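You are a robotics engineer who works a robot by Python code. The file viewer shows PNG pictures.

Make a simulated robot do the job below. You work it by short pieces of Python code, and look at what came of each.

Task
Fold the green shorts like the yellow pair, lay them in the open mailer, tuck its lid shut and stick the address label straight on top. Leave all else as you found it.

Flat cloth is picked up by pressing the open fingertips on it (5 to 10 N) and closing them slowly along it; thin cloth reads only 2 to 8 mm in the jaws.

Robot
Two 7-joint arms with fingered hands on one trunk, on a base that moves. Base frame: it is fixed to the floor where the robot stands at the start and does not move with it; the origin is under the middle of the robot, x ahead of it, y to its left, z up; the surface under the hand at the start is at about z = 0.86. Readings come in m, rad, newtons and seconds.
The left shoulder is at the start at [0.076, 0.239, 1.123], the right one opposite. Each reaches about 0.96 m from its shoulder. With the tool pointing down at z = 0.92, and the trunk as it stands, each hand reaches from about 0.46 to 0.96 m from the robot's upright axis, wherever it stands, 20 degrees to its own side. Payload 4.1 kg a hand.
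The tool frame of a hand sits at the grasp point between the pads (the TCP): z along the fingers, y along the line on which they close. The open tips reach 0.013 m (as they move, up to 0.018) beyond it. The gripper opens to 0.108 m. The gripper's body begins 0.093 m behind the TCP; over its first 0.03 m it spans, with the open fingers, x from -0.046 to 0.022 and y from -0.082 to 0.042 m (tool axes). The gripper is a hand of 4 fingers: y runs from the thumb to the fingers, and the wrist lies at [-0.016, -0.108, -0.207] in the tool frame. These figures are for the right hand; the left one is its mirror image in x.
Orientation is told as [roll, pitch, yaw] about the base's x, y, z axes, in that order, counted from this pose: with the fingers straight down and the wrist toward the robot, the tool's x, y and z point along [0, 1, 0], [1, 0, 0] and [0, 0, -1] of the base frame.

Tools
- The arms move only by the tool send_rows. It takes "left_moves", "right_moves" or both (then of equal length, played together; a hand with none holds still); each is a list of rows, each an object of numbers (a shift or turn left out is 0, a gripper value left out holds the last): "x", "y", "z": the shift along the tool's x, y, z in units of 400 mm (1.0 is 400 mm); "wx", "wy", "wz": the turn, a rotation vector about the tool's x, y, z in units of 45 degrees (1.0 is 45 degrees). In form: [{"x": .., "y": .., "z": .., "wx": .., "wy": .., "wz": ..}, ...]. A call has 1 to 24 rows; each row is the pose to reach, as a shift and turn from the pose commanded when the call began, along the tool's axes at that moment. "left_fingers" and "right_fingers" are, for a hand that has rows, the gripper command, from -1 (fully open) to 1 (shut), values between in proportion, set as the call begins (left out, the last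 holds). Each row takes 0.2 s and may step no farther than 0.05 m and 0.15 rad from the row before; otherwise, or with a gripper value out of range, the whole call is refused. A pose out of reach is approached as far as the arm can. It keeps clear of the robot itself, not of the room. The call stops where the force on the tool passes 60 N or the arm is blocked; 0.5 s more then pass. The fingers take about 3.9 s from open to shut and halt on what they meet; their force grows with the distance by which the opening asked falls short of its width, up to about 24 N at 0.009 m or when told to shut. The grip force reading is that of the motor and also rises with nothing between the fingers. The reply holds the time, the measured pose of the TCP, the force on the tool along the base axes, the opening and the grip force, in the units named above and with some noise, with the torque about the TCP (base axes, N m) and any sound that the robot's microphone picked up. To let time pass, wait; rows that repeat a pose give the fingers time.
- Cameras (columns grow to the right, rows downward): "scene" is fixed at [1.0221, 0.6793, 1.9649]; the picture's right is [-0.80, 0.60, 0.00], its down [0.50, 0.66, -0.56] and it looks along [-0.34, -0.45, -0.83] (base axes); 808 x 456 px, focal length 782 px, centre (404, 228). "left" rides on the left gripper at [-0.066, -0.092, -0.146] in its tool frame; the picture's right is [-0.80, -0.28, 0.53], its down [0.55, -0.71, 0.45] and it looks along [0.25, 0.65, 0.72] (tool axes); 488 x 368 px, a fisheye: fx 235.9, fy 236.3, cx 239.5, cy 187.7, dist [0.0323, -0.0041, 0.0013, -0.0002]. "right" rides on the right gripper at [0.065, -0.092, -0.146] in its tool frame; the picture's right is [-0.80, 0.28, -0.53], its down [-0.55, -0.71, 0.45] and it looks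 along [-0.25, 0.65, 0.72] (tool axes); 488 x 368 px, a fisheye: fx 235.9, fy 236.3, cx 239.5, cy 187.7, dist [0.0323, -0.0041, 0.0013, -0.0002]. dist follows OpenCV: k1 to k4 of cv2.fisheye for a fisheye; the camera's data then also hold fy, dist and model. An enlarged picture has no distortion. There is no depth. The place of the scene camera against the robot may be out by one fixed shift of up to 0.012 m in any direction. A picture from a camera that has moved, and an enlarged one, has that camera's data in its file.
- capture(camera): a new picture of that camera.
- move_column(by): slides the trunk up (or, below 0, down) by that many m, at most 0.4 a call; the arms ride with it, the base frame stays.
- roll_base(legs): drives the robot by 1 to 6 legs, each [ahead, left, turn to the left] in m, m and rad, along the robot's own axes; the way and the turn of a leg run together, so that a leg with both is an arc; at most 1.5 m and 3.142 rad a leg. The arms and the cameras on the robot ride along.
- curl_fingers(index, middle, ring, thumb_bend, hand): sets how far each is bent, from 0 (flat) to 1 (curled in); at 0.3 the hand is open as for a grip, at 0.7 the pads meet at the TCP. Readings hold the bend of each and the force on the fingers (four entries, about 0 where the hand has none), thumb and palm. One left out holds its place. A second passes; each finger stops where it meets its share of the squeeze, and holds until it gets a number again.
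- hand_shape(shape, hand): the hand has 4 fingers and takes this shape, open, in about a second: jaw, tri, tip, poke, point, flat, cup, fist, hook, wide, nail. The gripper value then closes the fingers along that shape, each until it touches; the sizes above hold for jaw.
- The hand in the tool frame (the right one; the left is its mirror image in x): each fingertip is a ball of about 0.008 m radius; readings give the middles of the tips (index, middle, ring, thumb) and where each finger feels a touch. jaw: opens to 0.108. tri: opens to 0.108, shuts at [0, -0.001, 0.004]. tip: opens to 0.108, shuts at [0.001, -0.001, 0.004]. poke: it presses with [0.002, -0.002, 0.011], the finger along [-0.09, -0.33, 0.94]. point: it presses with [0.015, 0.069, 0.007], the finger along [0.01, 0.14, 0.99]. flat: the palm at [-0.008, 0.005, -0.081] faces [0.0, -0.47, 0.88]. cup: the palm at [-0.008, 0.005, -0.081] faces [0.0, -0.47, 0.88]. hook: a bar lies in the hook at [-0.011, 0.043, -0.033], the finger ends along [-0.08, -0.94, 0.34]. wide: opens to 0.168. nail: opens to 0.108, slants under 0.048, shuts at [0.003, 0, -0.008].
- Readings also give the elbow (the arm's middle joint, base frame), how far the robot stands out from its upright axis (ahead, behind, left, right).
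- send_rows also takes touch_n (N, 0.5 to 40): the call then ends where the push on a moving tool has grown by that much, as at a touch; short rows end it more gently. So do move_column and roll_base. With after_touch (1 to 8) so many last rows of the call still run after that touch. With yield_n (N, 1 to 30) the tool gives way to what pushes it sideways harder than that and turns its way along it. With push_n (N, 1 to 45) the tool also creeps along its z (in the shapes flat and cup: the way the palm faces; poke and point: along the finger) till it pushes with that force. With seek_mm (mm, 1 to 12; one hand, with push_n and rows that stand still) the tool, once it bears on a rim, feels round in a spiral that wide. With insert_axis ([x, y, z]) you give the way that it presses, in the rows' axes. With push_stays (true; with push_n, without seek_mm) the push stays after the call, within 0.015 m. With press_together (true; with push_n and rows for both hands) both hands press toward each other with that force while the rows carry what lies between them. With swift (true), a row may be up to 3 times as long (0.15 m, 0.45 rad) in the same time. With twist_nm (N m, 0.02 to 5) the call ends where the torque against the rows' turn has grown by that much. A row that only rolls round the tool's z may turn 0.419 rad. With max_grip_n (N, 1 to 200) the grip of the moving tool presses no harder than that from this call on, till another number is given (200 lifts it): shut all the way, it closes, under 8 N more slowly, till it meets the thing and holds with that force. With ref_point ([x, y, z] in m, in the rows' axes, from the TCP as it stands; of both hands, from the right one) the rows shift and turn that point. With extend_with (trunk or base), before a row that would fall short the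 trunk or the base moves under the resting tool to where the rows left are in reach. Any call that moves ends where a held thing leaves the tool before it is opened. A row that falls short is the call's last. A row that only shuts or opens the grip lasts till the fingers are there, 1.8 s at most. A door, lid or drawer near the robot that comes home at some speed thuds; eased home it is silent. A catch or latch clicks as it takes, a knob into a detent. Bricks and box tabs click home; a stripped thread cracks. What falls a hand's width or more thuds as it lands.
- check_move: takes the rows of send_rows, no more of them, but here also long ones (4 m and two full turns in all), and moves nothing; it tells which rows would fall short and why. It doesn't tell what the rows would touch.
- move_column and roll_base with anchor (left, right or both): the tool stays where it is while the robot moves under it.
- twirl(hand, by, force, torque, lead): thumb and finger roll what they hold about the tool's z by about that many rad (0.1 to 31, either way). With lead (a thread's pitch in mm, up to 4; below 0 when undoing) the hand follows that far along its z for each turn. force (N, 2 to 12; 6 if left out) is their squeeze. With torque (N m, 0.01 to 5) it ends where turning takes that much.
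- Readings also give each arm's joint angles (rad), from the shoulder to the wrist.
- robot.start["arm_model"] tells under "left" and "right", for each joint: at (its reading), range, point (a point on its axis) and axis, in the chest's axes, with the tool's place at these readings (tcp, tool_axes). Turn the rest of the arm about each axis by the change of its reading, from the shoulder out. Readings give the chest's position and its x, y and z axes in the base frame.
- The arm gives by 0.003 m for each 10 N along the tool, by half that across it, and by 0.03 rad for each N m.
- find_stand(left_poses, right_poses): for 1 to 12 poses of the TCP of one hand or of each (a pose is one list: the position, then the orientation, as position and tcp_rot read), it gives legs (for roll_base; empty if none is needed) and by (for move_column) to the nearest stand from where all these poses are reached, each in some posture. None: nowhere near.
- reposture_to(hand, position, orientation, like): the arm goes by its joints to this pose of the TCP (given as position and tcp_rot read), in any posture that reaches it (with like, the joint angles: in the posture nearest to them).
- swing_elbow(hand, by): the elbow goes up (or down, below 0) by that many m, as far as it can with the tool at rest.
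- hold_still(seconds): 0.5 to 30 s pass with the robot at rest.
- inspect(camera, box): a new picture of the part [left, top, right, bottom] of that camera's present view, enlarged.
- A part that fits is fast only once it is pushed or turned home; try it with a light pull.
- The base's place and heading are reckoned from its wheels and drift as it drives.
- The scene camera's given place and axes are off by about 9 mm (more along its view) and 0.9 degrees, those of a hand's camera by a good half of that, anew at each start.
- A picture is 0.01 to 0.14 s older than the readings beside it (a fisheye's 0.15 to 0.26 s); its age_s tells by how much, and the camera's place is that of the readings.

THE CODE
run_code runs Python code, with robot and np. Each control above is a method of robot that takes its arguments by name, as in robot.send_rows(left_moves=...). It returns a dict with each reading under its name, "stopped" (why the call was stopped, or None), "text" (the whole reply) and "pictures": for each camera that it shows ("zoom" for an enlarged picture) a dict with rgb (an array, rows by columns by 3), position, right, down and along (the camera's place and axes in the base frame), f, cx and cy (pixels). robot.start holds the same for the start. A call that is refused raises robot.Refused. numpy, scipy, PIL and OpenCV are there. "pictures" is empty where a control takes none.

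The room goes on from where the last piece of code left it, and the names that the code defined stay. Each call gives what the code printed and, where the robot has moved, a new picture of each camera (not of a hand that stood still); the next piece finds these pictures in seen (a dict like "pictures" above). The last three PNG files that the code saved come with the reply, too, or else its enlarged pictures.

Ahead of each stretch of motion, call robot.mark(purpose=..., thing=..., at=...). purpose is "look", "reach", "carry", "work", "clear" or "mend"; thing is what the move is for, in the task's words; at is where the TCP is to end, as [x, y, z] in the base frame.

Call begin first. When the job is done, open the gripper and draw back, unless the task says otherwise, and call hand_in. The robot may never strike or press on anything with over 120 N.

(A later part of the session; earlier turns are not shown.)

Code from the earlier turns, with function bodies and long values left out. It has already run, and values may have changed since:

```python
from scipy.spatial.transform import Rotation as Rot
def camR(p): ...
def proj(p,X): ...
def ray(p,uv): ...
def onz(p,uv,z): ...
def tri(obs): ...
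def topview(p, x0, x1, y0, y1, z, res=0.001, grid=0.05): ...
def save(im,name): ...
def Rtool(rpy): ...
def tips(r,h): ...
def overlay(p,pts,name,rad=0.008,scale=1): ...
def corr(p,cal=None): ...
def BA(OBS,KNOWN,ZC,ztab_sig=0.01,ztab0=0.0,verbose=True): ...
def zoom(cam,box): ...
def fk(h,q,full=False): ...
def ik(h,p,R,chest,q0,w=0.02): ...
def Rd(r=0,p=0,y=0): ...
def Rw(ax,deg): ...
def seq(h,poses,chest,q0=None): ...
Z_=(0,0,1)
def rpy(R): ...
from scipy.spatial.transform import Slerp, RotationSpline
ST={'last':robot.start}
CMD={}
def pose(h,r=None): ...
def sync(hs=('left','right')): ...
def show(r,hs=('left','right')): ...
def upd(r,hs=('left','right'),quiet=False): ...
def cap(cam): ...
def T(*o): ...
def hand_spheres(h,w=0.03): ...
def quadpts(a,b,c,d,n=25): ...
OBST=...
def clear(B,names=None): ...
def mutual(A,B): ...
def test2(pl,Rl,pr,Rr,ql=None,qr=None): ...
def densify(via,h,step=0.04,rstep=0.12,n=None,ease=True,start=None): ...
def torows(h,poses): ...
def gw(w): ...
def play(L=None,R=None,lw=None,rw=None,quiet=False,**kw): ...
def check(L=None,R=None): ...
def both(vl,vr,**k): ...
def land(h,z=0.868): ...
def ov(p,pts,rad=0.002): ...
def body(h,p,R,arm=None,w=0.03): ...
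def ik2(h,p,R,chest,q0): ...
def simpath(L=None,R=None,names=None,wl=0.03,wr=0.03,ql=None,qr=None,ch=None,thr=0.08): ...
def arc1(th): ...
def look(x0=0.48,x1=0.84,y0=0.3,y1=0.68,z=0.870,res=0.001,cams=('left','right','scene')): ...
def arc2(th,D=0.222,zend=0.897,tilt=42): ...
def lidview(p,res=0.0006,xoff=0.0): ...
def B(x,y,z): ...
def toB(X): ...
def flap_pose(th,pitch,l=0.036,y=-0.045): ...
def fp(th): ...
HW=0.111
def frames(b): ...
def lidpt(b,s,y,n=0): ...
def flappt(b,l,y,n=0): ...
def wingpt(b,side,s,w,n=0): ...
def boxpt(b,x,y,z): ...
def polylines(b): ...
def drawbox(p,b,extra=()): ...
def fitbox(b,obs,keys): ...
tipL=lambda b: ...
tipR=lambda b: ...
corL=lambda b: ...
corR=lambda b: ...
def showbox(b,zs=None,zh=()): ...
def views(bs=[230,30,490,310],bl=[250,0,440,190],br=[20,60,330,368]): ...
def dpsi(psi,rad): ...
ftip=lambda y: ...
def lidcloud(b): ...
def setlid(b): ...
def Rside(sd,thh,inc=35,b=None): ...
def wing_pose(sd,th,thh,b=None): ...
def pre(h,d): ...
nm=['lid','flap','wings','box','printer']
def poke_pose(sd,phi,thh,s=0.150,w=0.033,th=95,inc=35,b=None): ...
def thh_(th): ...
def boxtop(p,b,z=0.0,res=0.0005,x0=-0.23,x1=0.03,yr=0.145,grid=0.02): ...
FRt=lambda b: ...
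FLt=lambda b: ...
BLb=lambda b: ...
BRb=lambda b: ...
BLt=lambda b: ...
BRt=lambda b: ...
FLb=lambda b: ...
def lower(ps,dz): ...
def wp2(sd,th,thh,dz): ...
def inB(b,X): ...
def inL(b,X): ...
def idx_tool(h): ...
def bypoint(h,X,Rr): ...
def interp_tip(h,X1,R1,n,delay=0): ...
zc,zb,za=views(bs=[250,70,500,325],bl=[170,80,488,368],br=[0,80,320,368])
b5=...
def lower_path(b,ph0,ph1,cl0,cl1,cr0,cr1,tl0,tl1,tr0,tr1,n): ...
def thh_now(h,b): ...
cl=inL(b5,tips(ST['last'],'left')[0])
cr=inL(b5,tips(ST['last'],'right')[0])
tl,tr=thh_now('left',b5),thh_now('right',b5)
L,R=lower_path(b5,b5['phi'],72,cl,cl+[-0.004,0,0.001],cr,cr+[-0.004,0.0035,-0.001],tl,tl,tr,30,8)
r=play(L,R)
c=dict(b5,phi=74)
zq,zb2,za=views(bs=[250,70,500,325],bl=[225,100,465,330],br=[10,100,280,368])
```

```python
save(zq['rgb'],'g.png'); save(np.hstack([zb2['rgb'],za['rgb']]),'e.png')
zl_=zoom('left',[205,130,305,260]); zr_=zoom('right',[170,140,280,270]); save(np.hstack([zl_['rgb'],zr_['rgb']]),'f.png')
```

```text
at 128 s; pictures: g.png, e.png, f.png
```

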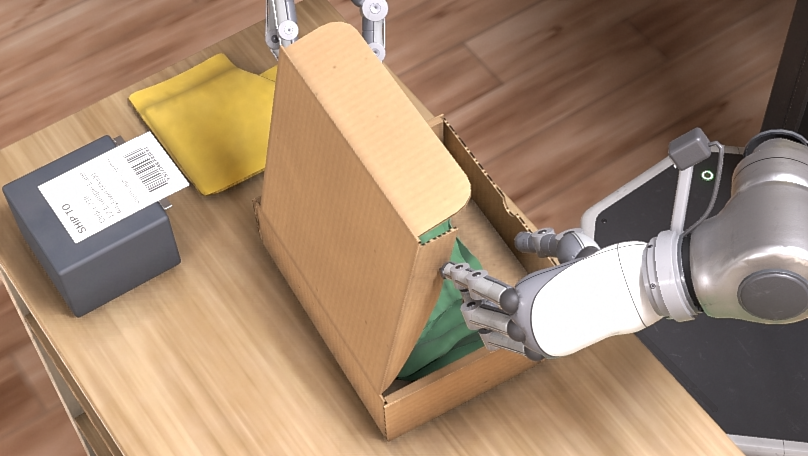

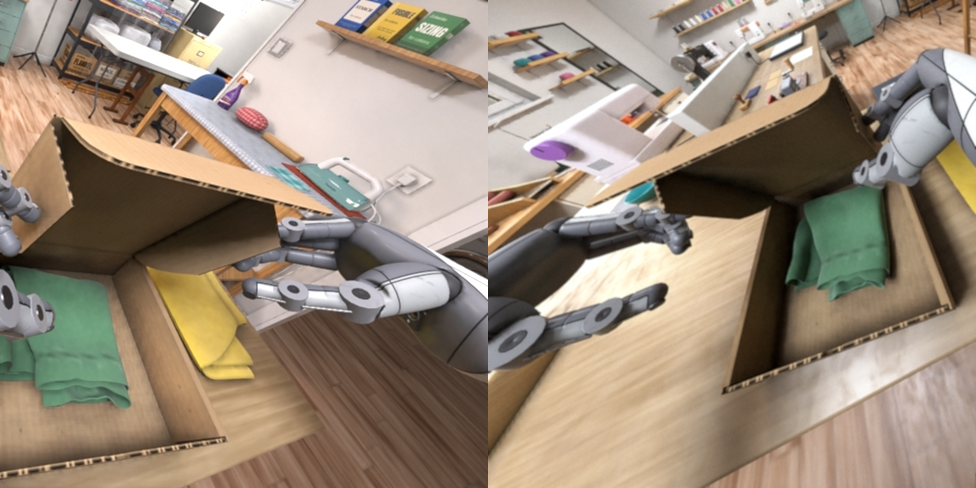

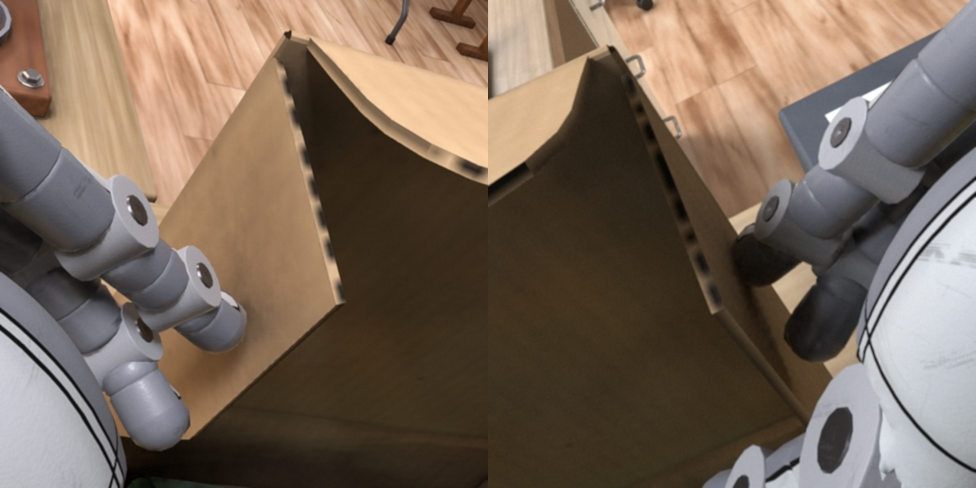

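```python
b6=fitbox(c,[(zq,(442,115),FRt),(zq,(389,440),BLb),(zq,(383,398),BLt),(zq,(253,201),BRt),(zq,(419,241),corL),(zq,(456,228),tipL),(zq,(281,50),corR),(za,(177,213),tipL),(za,(168,177),corL),(za,(235,393),FLt),(za,(468,310),FRt),(zb2,(280,246),tipR),(zb2,(227,439),FRt),(zl_,(340,304),tipL),(zl_,(290,38),corL),(zr_,(228,313),tipR),(zr_,(117,52),corR)],['x','y','yaw','phi','wl','wr'])
showbox(b6,zq,(zb2,za))
for h in ('left','right'): print(h,[inL(b6,t).round(4).tolist() for t in tips(ST['last'],h)])
print(ST['last']['left_bend'],ST['last']['right_bend'])
```

```text
{'x': 0.707, 'y': 0.0698, 'yaw': -6.4655, 'phi': 75.959, 'wl': 109.6402, 'wr': 89.6372} res mm [ 2.1  4.4  4.9  1.2  5.4  6.2  4.5  2.7 18.6  6.5  8.   0.9  2.9  2.5
  3.7  1.3  1.2]
left [[0.1374, 0.1102, 0.0373], [0.1263, 0.1212, 0.0597], [0.1166, 0.1353, 0.0643], [0.1432, 0.1107, 0.1057]]
right [[0.1365, -0.1181, 0.0218], [0.127, -0.1242, 0.045], [0.1174, -0.1378, 0.0525], [0.1408, -0.0973, 0.0821]]
[0.53, 0.71, 0.71, 0.5] [0.56, 0.71, 0.71, 0.52]
at 128 s; pictures: g.png, e.png
```

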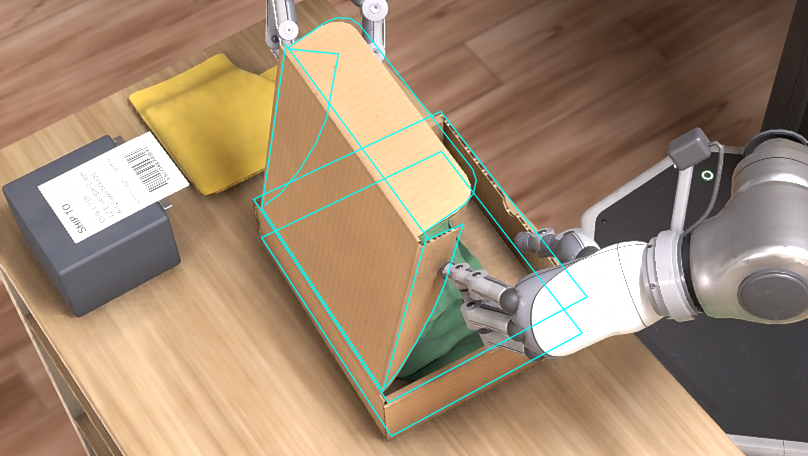

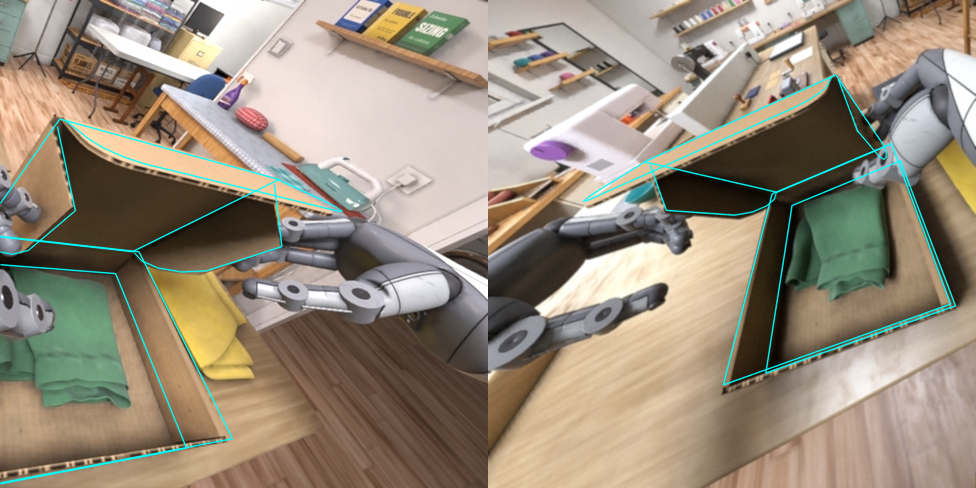

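```python
sync()
cl=inL(b6,tips(ST['last'],'left')[0]); cr=inL(b6,tips(ST['last'],'right')[0]); tl,tr=thh_now('left',b6),thh_now('right',b6)
L,R=lower_path(b6,b6['phi'],56,cl,cl+[0.0,0.001,-0.001],cr,cr+[-0.001,0.002,0.003],tl,tl,tr,26,7)
r=play(L,R)
c=dict(b6,phi=57)
for h in ('left','right'): print(h,r[h+'_fingertips'][0],[inL(c,t).round(4).tolist() for t in tips(r,h)])
zq,zb2,za=views(bs=[250,70,500,325],bl=[205,130,465,350],br=[10,120,280,368]); showbox(c,zq,(zb2,za))
zl_=zoom('left',[195,130,315,290]); zr_=zoom('right',[160,130,290,290]); save(np.hstack([zl_['rgb'],zr_['rgb']]),'f.png')
```

```text
t 130.3 stopped: None
  left [0.5907, 0.2015, 1.0138] rpy [-55.3, 0.2, 3.7] F [-0.8, 0.6, -0.1] M [0.31, 0.05, 0.19] w 0.0541 g 0.1 ff [0.0, 0.1, 0.0, 0.0, 0.1, 0.0]
     q [0.288, 0.808, -0.552, 2.094, 0.744, -0.686, 1.304] elb [0.186, 0.559, 1.065]
  right [0.5766, -0.0355, 1.0198] rpy [54.7, 0.2, -32.0] F [0.5, 0.5, -0.1] M [0.01, 0.2, 0.33] w 0.0515 g 0.2 ff [0.5, 0.0, 0.0, 0.0, 0.0, 0.1]
     q [0.529, 0.873, -1.136, 2.196, -0.229, -1.1, 2.52] elb [0.252, -0.437, 1.105]
  > right_touch: [[0.0139, 0.0145, 0.0122], -, -, -]
  > left joints allow a turn about the tool's z of: [0.524, -2.094]
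  > right joints allow a turn about the tool's z of: [1.396, -0.873]
left [-0.0111, 0.0223, 0.0069] [[0.1358, 0.1099, 0.0386], [0.1326, 0.1208, 0.0634], [0.1249, 0.1348, 0.0711], [0.1643, 0.1103, 0.102]]
right [0.0124, 0.0209, 0.008] [[0.1338, -0.116, 0.0239], [0.133, -0.1228, 0.0518], [0.1258, -0.1368, 0.0609], [0.1598, -0.0998, 0.0841]]
at 130 s; pictures: scene, right, left, g.png, e.png, f.png
```

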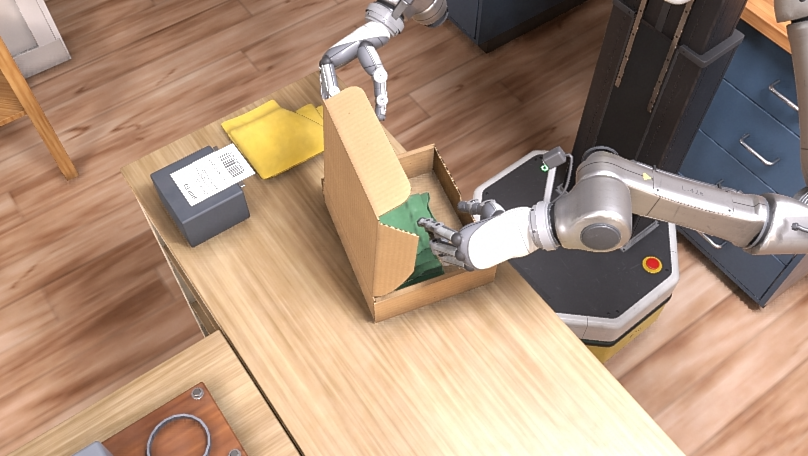

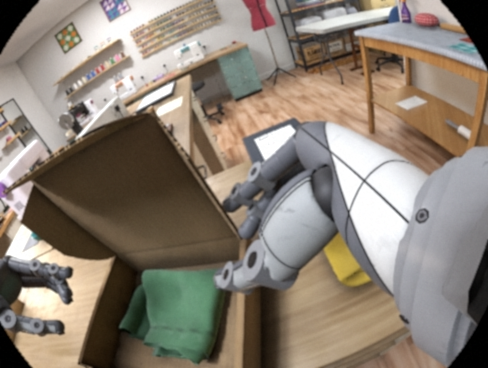

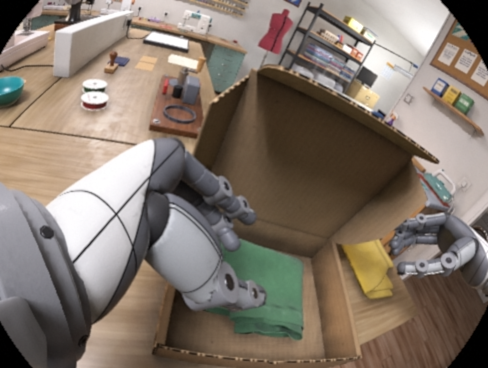

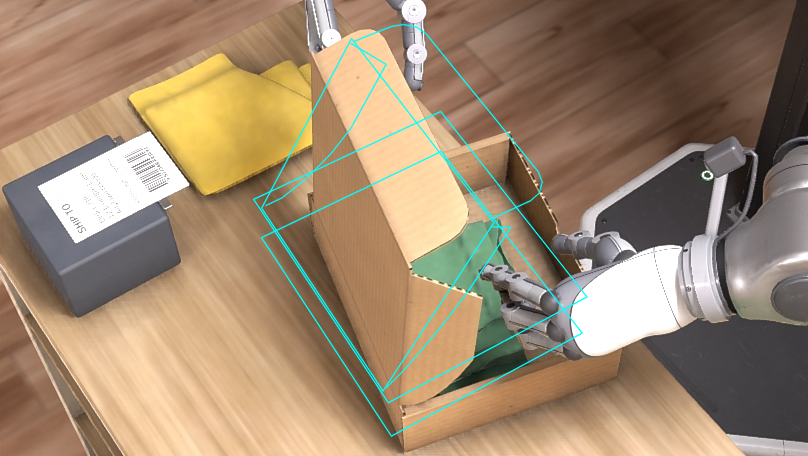

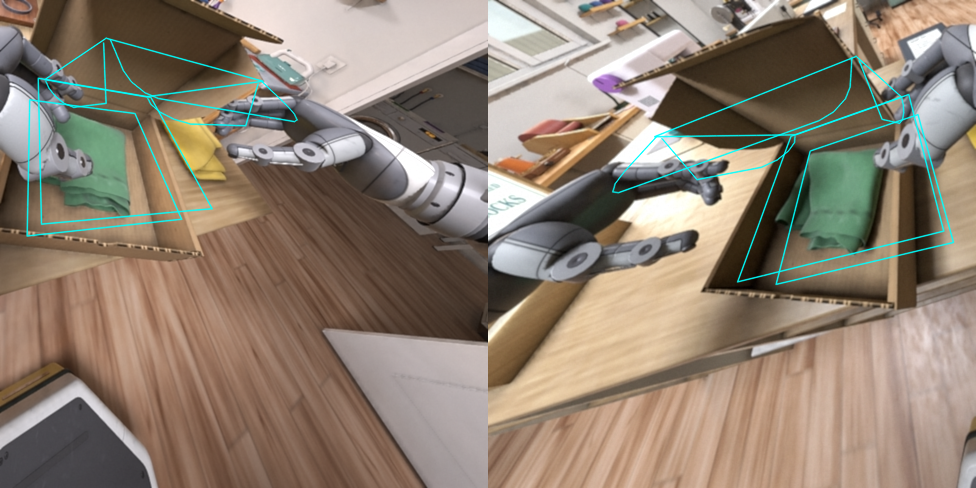

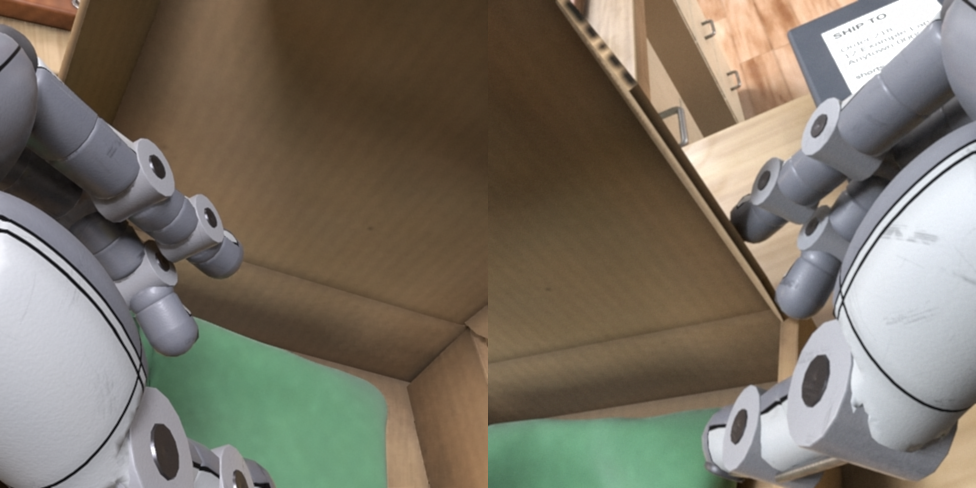

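```python
zq=zoom('scene',[270,70,530,335]); zb2=zoom('left',[140,50,445,368]); za=zoom('right',[10,90,280,368])
save(zq['rgb'],'g.png'); save(np.hstack([zb2['rgb'],za['rgb']]),'e.png')
```

```text
at 130 s; pictures: g.png, e.png
```

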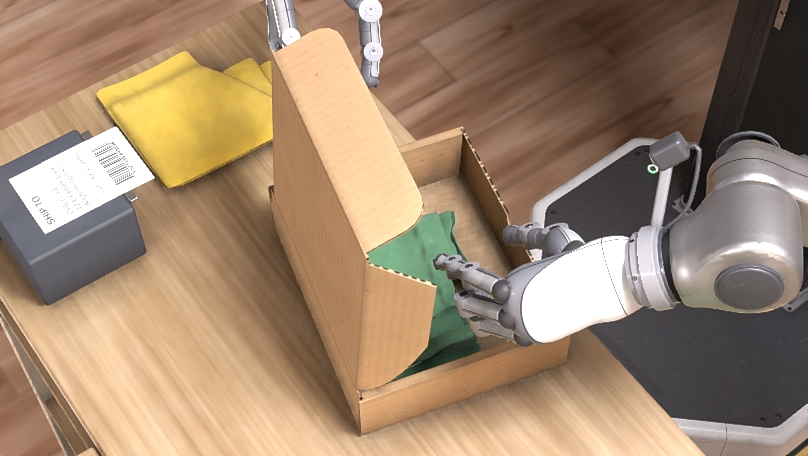

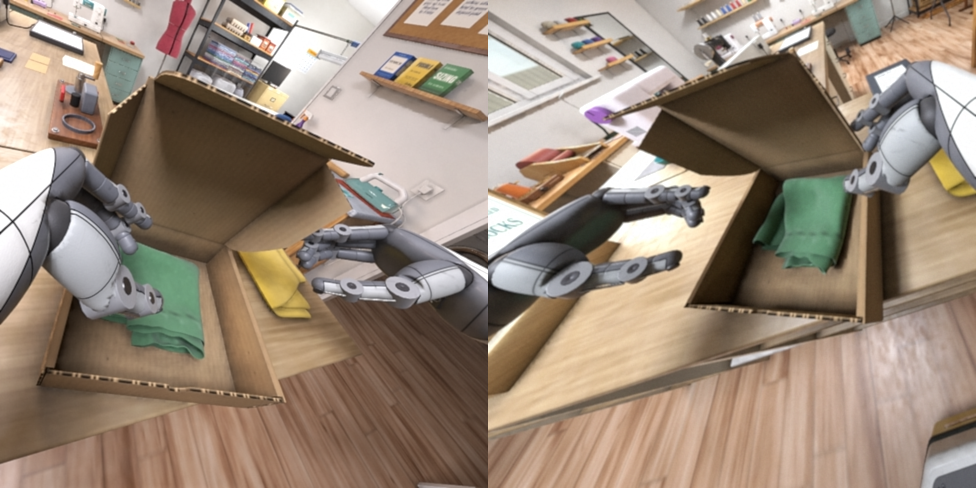

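```python
b7=fitbox(dict(b6,phi=82,wl=50,wr=50,yaw=-15),[(zq,(463,127),FRt),(zq,(361,436),BLb),(zq,(359,395),BLt),(zq,(269,186),BRt),(zq,(566,361),FLb),(zq,(367,256),corL),(zq,(436,286),tipL),(zq,(274,56),corR),(za,(153,148),tipL),(za,(174,109),corL),(za,(197,305),FLt),(za,(383,320),FRt),(zb2,(350,211),tipR),(zb2,(284,403),FRt),(zb2,(40,385),FLt),(zb2,(112,113),tipL),(zb2,(155,77),corL),(zb2,(328,163),corR)],['x','y','yaw','phi','wl','wr'])
showbox(b7,zq,(zb2,za))
for h in ('left','right'): print(h,[inL(b7,t).round(4).tolist() for t in tips(ST['last'],h)])
print([f(b7).round(3) for f in (FRt,FLt,BLt,BRt)])
```

```text
{'x': 0.6832, 'y': 0.0908, 'yaw': -16.2313, 'phi': 84.8934, 'wl': 61.9503, 'wr': 70.2083} res mm [0.6 5.6 2.6 1.3 3.6 1.4 2.2 4.1 2.8 4.9 2.5 6.9 1.9 2.1 7.1 2.5 4.1 4.7]
left [[0.101, 0.0768, 0.086], [0.0867, 0.0843, 0.1081], [0.0765, 0.0977, 0.1136], [0.0963, 0.0656, 0.1545]]
right [[0.1027, -0.1435, 0.0342], [0.0888, -0.1542, 0.057], [0.0779, -0.1686, 0.0592], [0.0976, -0.1385, 0.1013]]
[array([0.46 , 0.029, 0.925]), array([0.528, 0.263, 0.925]), array([0.719, 0.207, 0.925]), array([ 0.651, -0.027,  0.925])]
at 130 s; pictures: g.png, e.png
```

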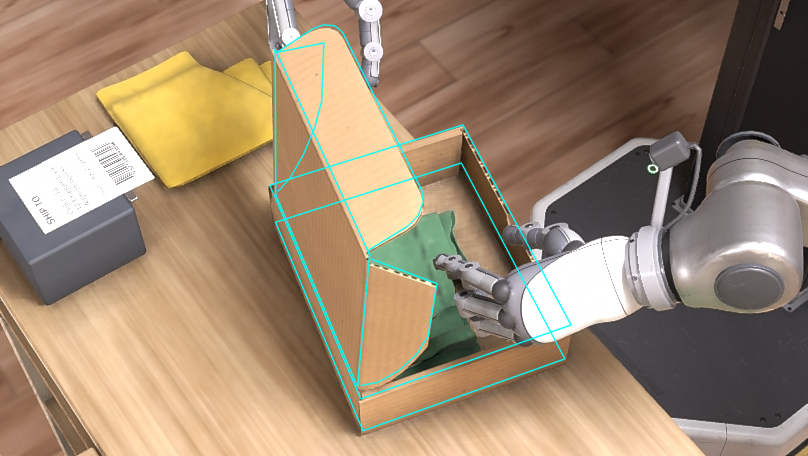

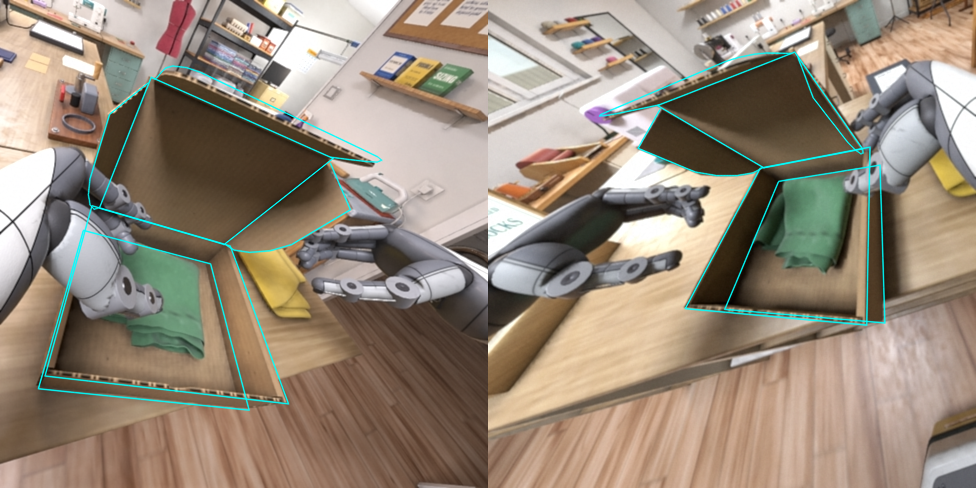

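```python
sync()
setlid(b7)
def setbox(b): OBST['box']=np.vstack([np.linspace(boxpt(b,a[0],a[1],0),boxpt(b,c_[0],c_[1],0),40) for a,c_ in (((0,.12),(-.196,.12)),((-.196,.12),(-.196,-.12)),((-.196,-.12),(0,-.12)))])
setbox(b7)
FWX=-0.1955
def wall_pose(b,up=0.0,y=-0.04):
    Rr=Rw(Z_,b['yaw'])@Rd(0,-4,0); return boxpt(b,FWX,y,-0.015+up)-Rr@np.array([0,-0.001,0.004]),Rr
gF=wall_pose(b7,0.035)
SL=Slerp([0,1],Rot.from_matrix([CMD['right'][1],gF[1]]))
L,R=both([(CMD['left'][0]+np.array([0.0,0.08,0.008]),CMD['left'][1]),(CMD['left'][0]+np.array([0.02,0.16,0.012]),CMD['left'][1])],
         [(CMD['right'][0]+np.array([-0.03,-0.004,0.002]),SL(0.1).as_matrix()),((0.505,0.04,1.005),SL(0.7).as_matrix()),gF],step=0.025)
print(len(L)); simpath(L,R,names=nm,wl=0.05,wr=0.04,thr=0.05); check(L,R)
```

```text
12
{'Lmg': (0.43, 3, 0), 'Rmg': (0.04, 5, 10), 'err': (-0.0, 0), 'Lwings': (0.024, 'fin', 0), 'Rwings': (0.021, 'ftip', 0), 'Rbox': (0.024, 'ttip', 11)}
every row is in reach
left fingertips at the last pose, as now bent (base frame): [[0.633, 0.35, 1.03], [0.615, 0.364, 1.015], [0.615, 0.378, 1.004], [0.565, 0.359, 1.02]]
right fingertips at the last pose, as now bent (base frame): [[0.508, 0.113, 0.943], [0.485, 0.096, 0.946], [0.483, 0.079, 0.951], [0.442, 0.114, 0.944]]
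at 130 s; pictures: scene
```

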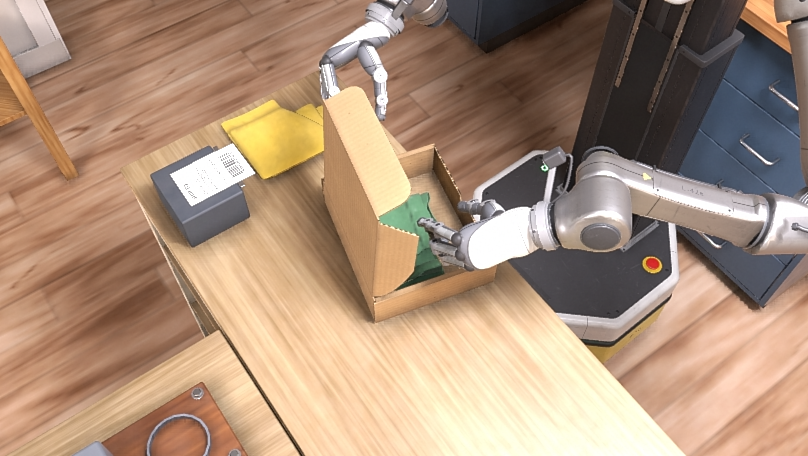

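```python
def wall_pose(b,up=0.0,y=-0.055):
    Rr=Rw(Z_,b['yaw'])@Rd(0,0,0); return boxpt(b,FWX,y,-0.015+up)-Rr@np.array([0,-0.001,0.004]),Rr
gF=wall_pose(b7,0.033)
SL=Slerp([0,1],Rot.from_matrix([CMD['right'][1],gF[1]]))
L,R=both([(CMD['left'][0]+np.array([0.0,0.08,0.008]),CMD['left'][1]),(CMD['left'][0]+np.array([0.02,0.16,0.012]),CMD['left'][1])],
         [(CMD['right'][0]+np.array([-0.03,-0.004,0.002]),SL(0.1).as_matrix()),((0.503,0.035,1.005),SL(0.7).as_matrix()),gF],step=0.025)
robot.mark(purpose='mend',thing='slide the mailer back to its place',at=wall_pose(b7)[0].tolist())
r=play(L,R,lw=0.02,rw=0.026,max_grip_n=16)
zq=zoom('scene',[270,70,530,335]); zb2=zoom('left',[230,50,460,300]); za=zoom('right',[60,20,330,320])
save(zq['rgb'],'g.png'); save(np.hstack([zb2['rgb'],za['rgb']]),'e.png')
save(np.hstack([boxtop(z,b7,-0.001) for z in (zb2,za,zq)]),'f.png')
print([inB(b7,t).round(4).tolist() for t in tips(r,'right')])
```

```text
t 133.8 stopped: None
  left [0.6101, 0.3617, 1.0255] rpy [-55.3, 0.1, 3.7] F [-0.4, 1.1, 1.4] M [0.27, 0.39, 0.09] w 0.0213 g 0.0 ff [0.1, 0.1, 0.0, 0.0, 0.0, 0.1]
     q [0.323, 1.211, -0.545, 1.93, 1.515, -0.417, 0.805] elb [0.168, 0.646, 1.192]
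  right [0.481, 0.0929, 0.948] rpy [0.2, -0.1, -16.5] F [-0.8, -0.7, -0.7] M [0.03, -0.04, 0.13] w 0.0266 g 0.1 ff [0.1, 0.0, 0.0, 0.0, 0.1, 0.0]
     q [0.991, 0.37, -1.48, 2.098, 0.41, -1.951, 2.077] elb [0.4, -0.233, 1.13]
  > left joints allow a turn about the tool's z of: [0.0, -3.142]
  > right joints allow a turn about the tool's z of: [0.698, -4.189]
[[-0.1738, -0.0454, 0.0178], [-0.1746, -0.0645, 0.0181], [-0.1743, -0.0817, 0.0223], [-0.2164, -0.0551, 0.0191]]
at 134 s; pictures: scene, right, left, g.png, e.png, f.png
```

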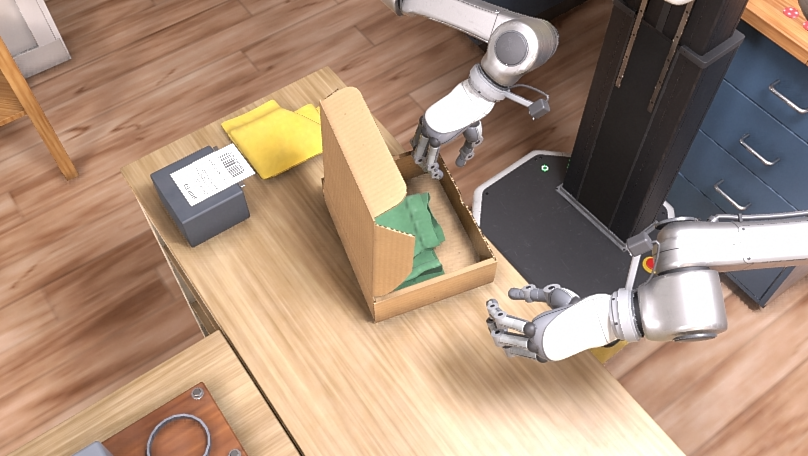

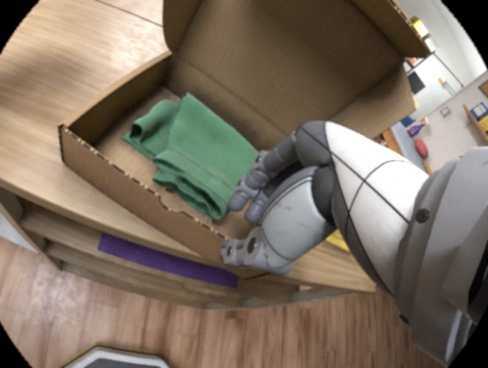

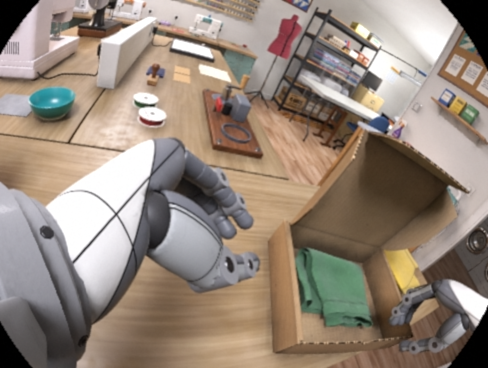

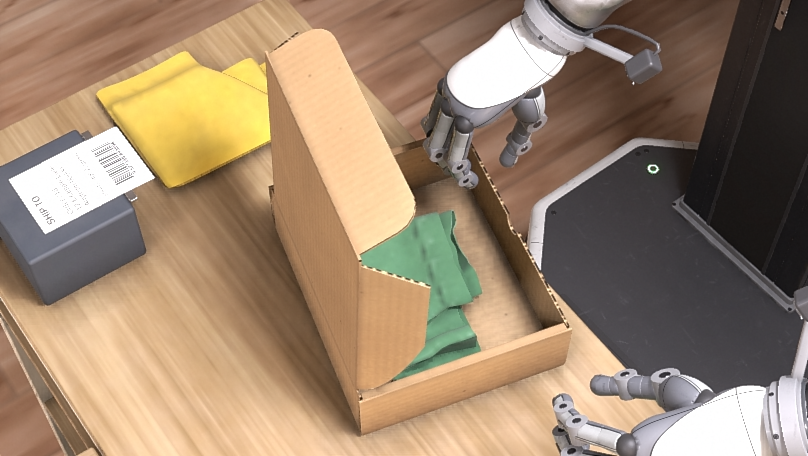

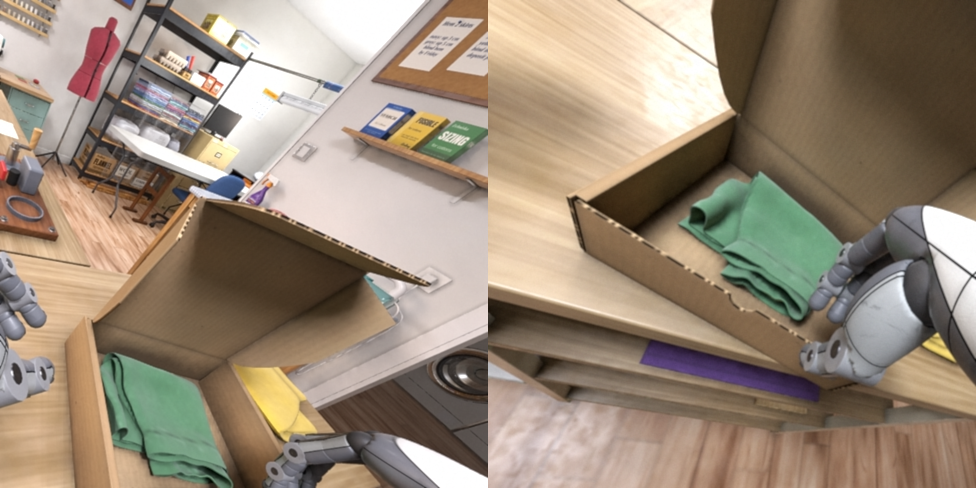

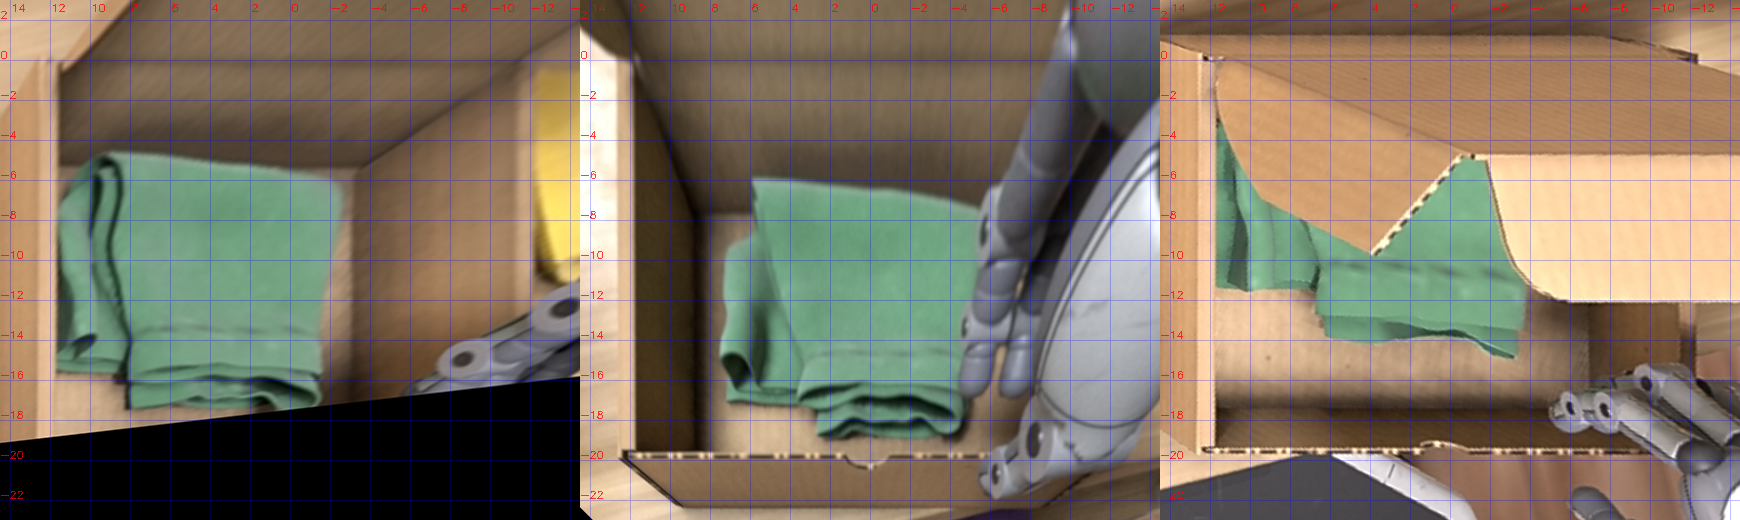

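```python
FWX=-0.1965
g=wall_pose(b7)
r=play(None,densify([g],'right',n=3,ease=False),quiet=True)
r=play(None,[g]*5,rw=0)
bt=dict(b7,x=0.710,y=0.059,yaw=-1.5)
R=[wall_pose({k:b7[k]+(bt[k]-b7[k])*u for k in b7},0.001) for u in (lambda u:u-0.5*np.sin(2*np.pi*u)/(2*np.pi))(np.arange(1,9)/8)]
r=play(None,R)
zq=zoom('scene',[240,70,500,320]); zb2=zoom('left',[230,80,460,330]); za=zoom('right',[30,20,330,320])
save(zq['rgb'],'g.png'); save(np.hstack([zb2['rgb'],za['rgb']]),'e.png')
save(np.hstack([boxtop(z,bt,-0.001) for z in (zb2,za,zq)]),'f.png')
```

```text
t 137.7 stopped: None
  right [0.4802, 0.0925, 0.9148] rpy [0.0, 0.0, -16.1] F [1.4, -0.3, 0.9] M [0.13, 0.48, 0.27] w 0.0 g 16.1 ff [6.6, 4.9, 2.7, 0.0, 14.5, 0.1]
     q [0.955, 0.365, -1.527, 2.039, 0.356, -1.888, 2.072] elb [0.39, -0.234, 1.116]
  > right_touch: [[0.0079, -0.0009, 0.0031], [-0.0101, -0.0008, 0.0041], [-0.0288, -0.0012, -0.0003], [0.0007, -0.003, 0.0028]]
  > right joints allow a turn about the tool's z of: [0.698, -4.189]
t 139.8 stopped: None
  right [0.5129, 0.009, 0.9158] rpy [-0.1, 0.0, -1.6] F [-0.2, 0.0, -0.5] M [0.04, 0.24, 0.2] w 0.0 g 16.0 ff [6.5, 5.1, 2.2, 0.1, 14.2, 0.1]
     q [0.977, 0.674, -1.573, 2.152, 0.3, -1.55, 1.843] elb [0.382, -0.342, 1.165]
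  > right_touch: [[0.0091, 0.0, 0.0033], [-0.01, -0.0005, 0.004], [-0.0273, -0.0009, 0.0003], [0.0011, -0.0026, 0.0036]]
  > right joints allow a turn about the tool's z of: [1.222, -4.887]
at 140 s; pictures: scene, right, g.png, e.png, f.png
```

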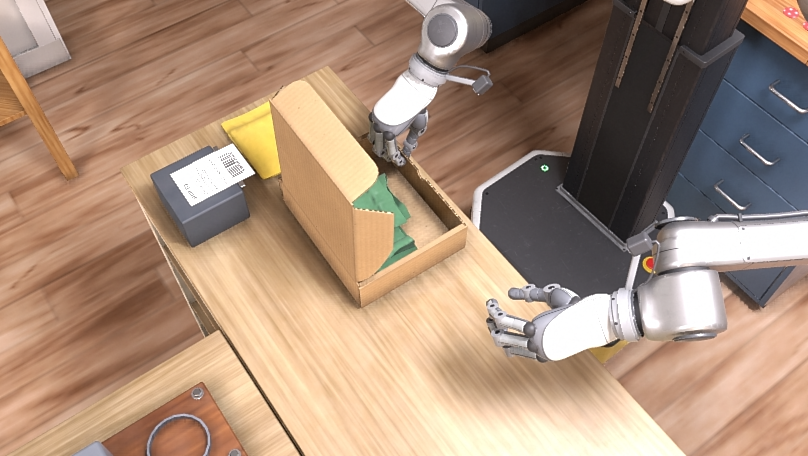

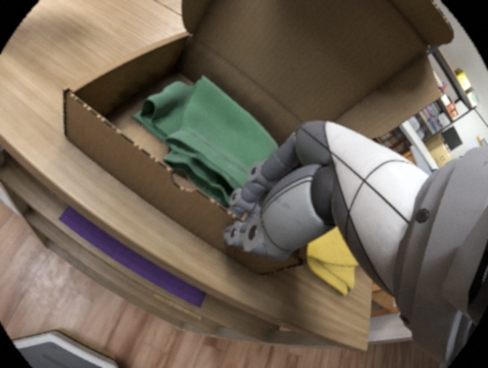

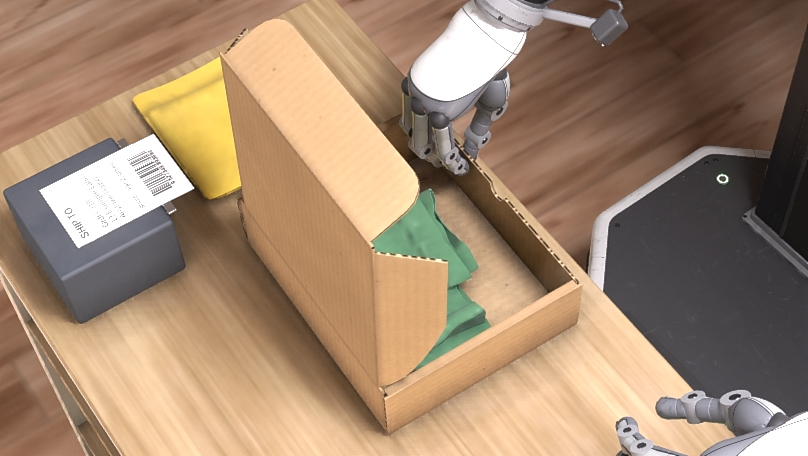

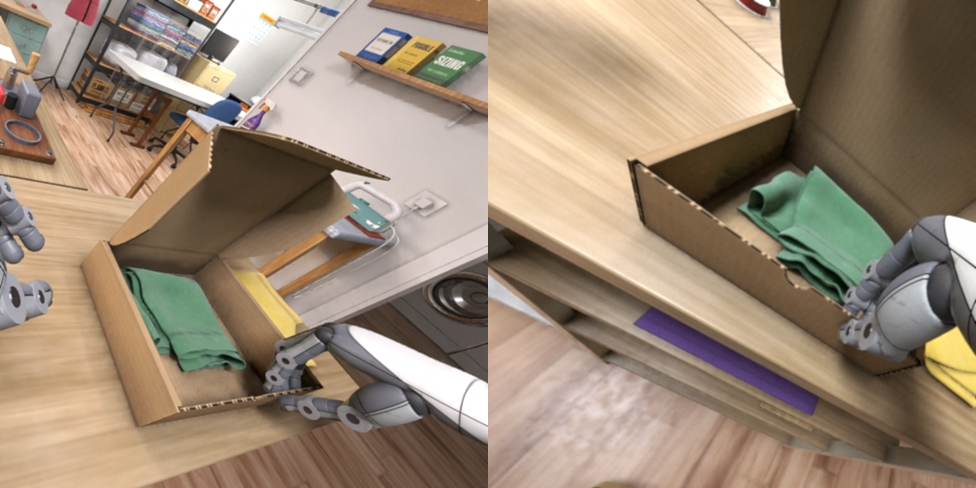

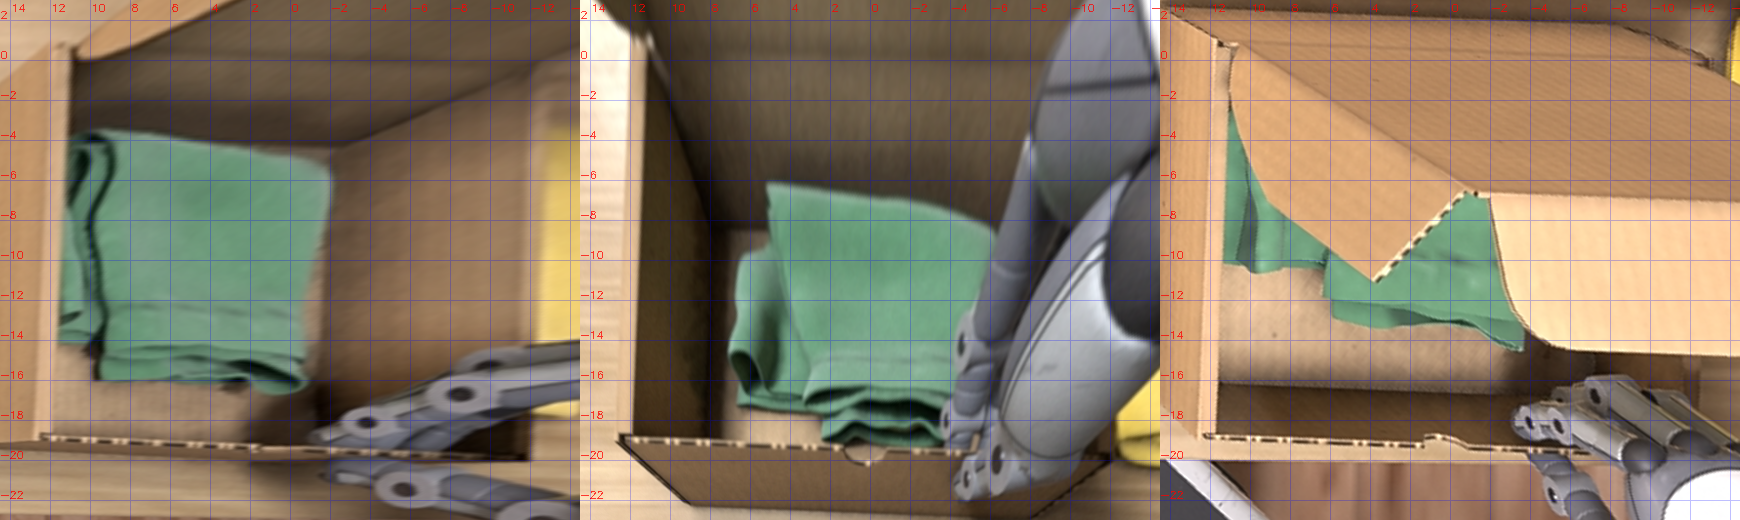

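```python
b8=fitbox(dict(bt,phi=87,wl=50,wr=50,yaw=-4),[(zq,(388,435),BLb),(zq,(384,391),BLt),(zq,(238,198),BRt),(zq,(582,285),FLt),(zq,(578,323),FLb),(zq,(373,248),corL),(zq,(447,261),tipL),(zq,(222,57),corR),(zq,(244,30),tipR),(za,(141,160),FLt),(zb2,(357,210),tipR),(zb2,(323,388),FRt),(zb2,(179,410),FLt),(zb2,(211,169),tipL),(zb2,(213,131),corL),(zb2,(331,175),corR)],['x','y','yaw','phi','wl','wr'])
h1=zoom('left',[280,190,335,245]); h2=zoom('left',[352,215,405,268]); h3=zoom('right',[160,5,220,65]); h4=zoom('scene',[335,245,415,305])
save(np.hstack([h1['rgb'],h2['rgb'],h3['rgb']]),'e.png'); save(h4['rgb'],'g.png'); save(drawbox(zq,dict(b8,tf=55)),'f.png')
```

```text
{'x': 0.712, 'y': 0.0537, 'yaw': -4.2674, 'phi': 87.5645, 'wl': 63.0576, 'wr': 43.9202} res mm [3.2 4.8 2.9 1.2 1.8 1.4 0.6 3.7 2.8 1.5 3.5 0.7 0.4 0.7 5.7 7.3]
at 140 s; pictures: e.png, g.png, f.png
```

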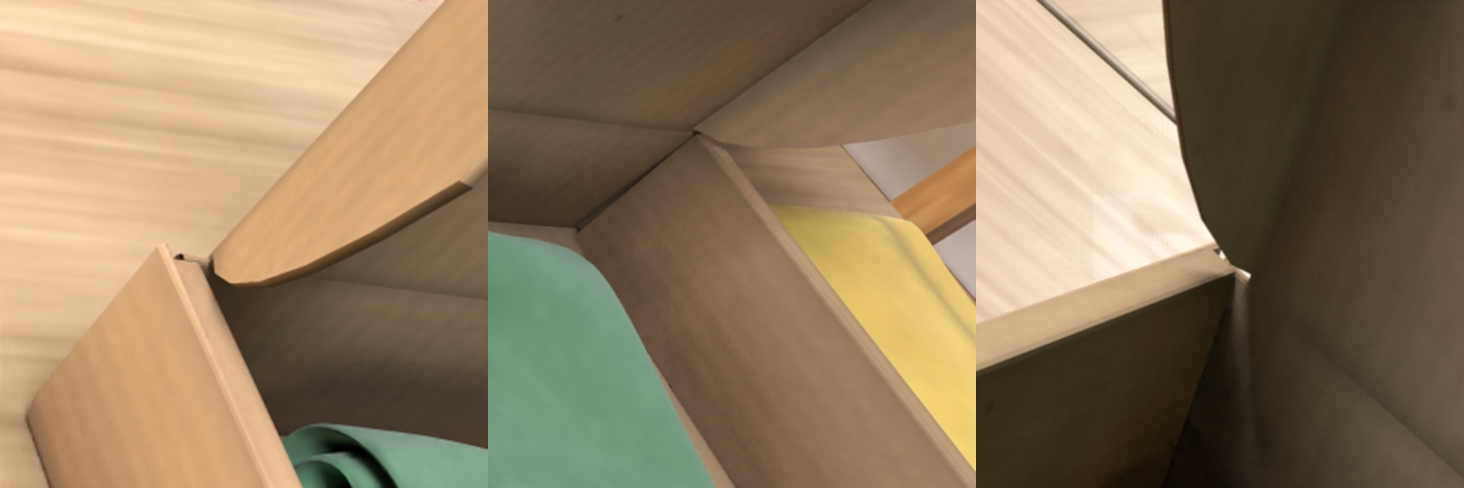

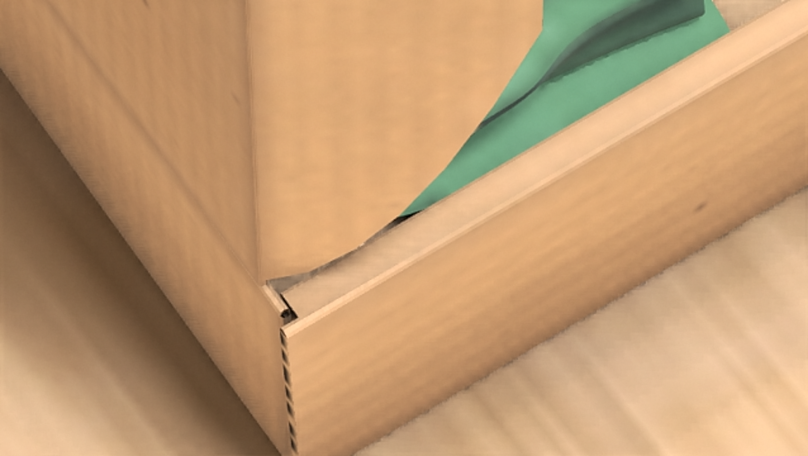

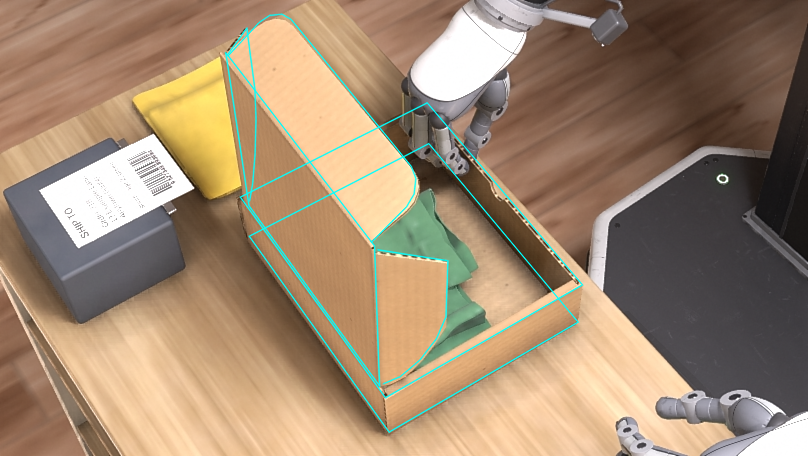

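```python
b8.update(tf=60); setlid(b8); setbox(b8); sync()
SC=0.125
def th_tool(h,w): return np.array([(0.003 if h=='left' else -0.003),-(w/2+0.008),0.003])
def corner_pose(b,sd,ay,n,w=0.034,s=SC):
    h='left' if sd>0 else 'right'; Rr=Rside(sd,0,35,b)
    return lidpt(b,s,sd*ay,n)-Rr@th_tool(h,w),Rr
def thumb_on(th,w):
    t=np.radians(th); return HW+w*np.cos(t)+0.009*np.sin(t), w*np.sin(t)-0.009*np.cos(t)
preL=corner_pose(b8,1,0.156,0.031); preR=corner_pose(b8,-1,0.166,0.022)
SL=Slerp([0,1],Rot.from_matrix([CMD['right'][1],preR[1]]))
R=[CMD['right']]*2+densify([(CMD['right'][0]+np.array([0,0,0.04]),CMD['right'][1]),((0.55,-0.07,1.02),SL(0.4).as_matrix()),((0.635,-0.145,1.065),SL(0.85).as_matrix()),(preR[0]+np.array([0,-0.02,0.01]),preR[1]),preR],'right',step=0.028)
L=densify([(preL[0]+np.array([-0.005,0.05,0.01]),preL[1]),preL],'left',n=9); L=[CMD['left']]*(len(R)-len(L))+L
print(len(L)); simpath(L[4:],R[4:],names=nm,wl=0.034,wr=0.034,thr=0.05); check(L,R)
for th in (45,63,90,110,125,145,165): print(th,np.round(thumb_on(th,np.interp(th,[60,145],[0.043,0.037])),4))
```

```text
18
{'Lmg': (0.6, 3, 0), 'Rmg': (0.2, 3, 3), 'err': (-0.0, 0), 'Llid': (0.034, 'ftip', 13), 'Lwings': (0.016, 'ttip', 13), 'Rlid': (0.047, 'ftip', 13), 'Rwings': (0.013, 'ttip', 13), 'Rbox': (0.034, 'ttip', 0)}
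every row is in reach
left fingertips at the last pose, as now bent (base frame): [[0.729, 0.202, 1.058], [0.731, 0.212, 1.043], [0.732, 0.225, 1.032], [0.694, 0.21, 1.051]]
right fingertips at the last pose, as now bent (base frame): [[0.703, -0.104, 1.059], [0.702, -0.115, 1.043], [0.701, -0.129, 1.03], [0.689, -0.109, 1.053]]
45 [0.1478 0.024 ]
63 [0.1384 0.034 ]
90 [0.12   0.0409]
110 [0.106  0.0402]
125 [0.0963 0.0366]
145 [0.0859 0.0286]
165 [0.0776 0.0183]
at 140 s; pictures: scene
```

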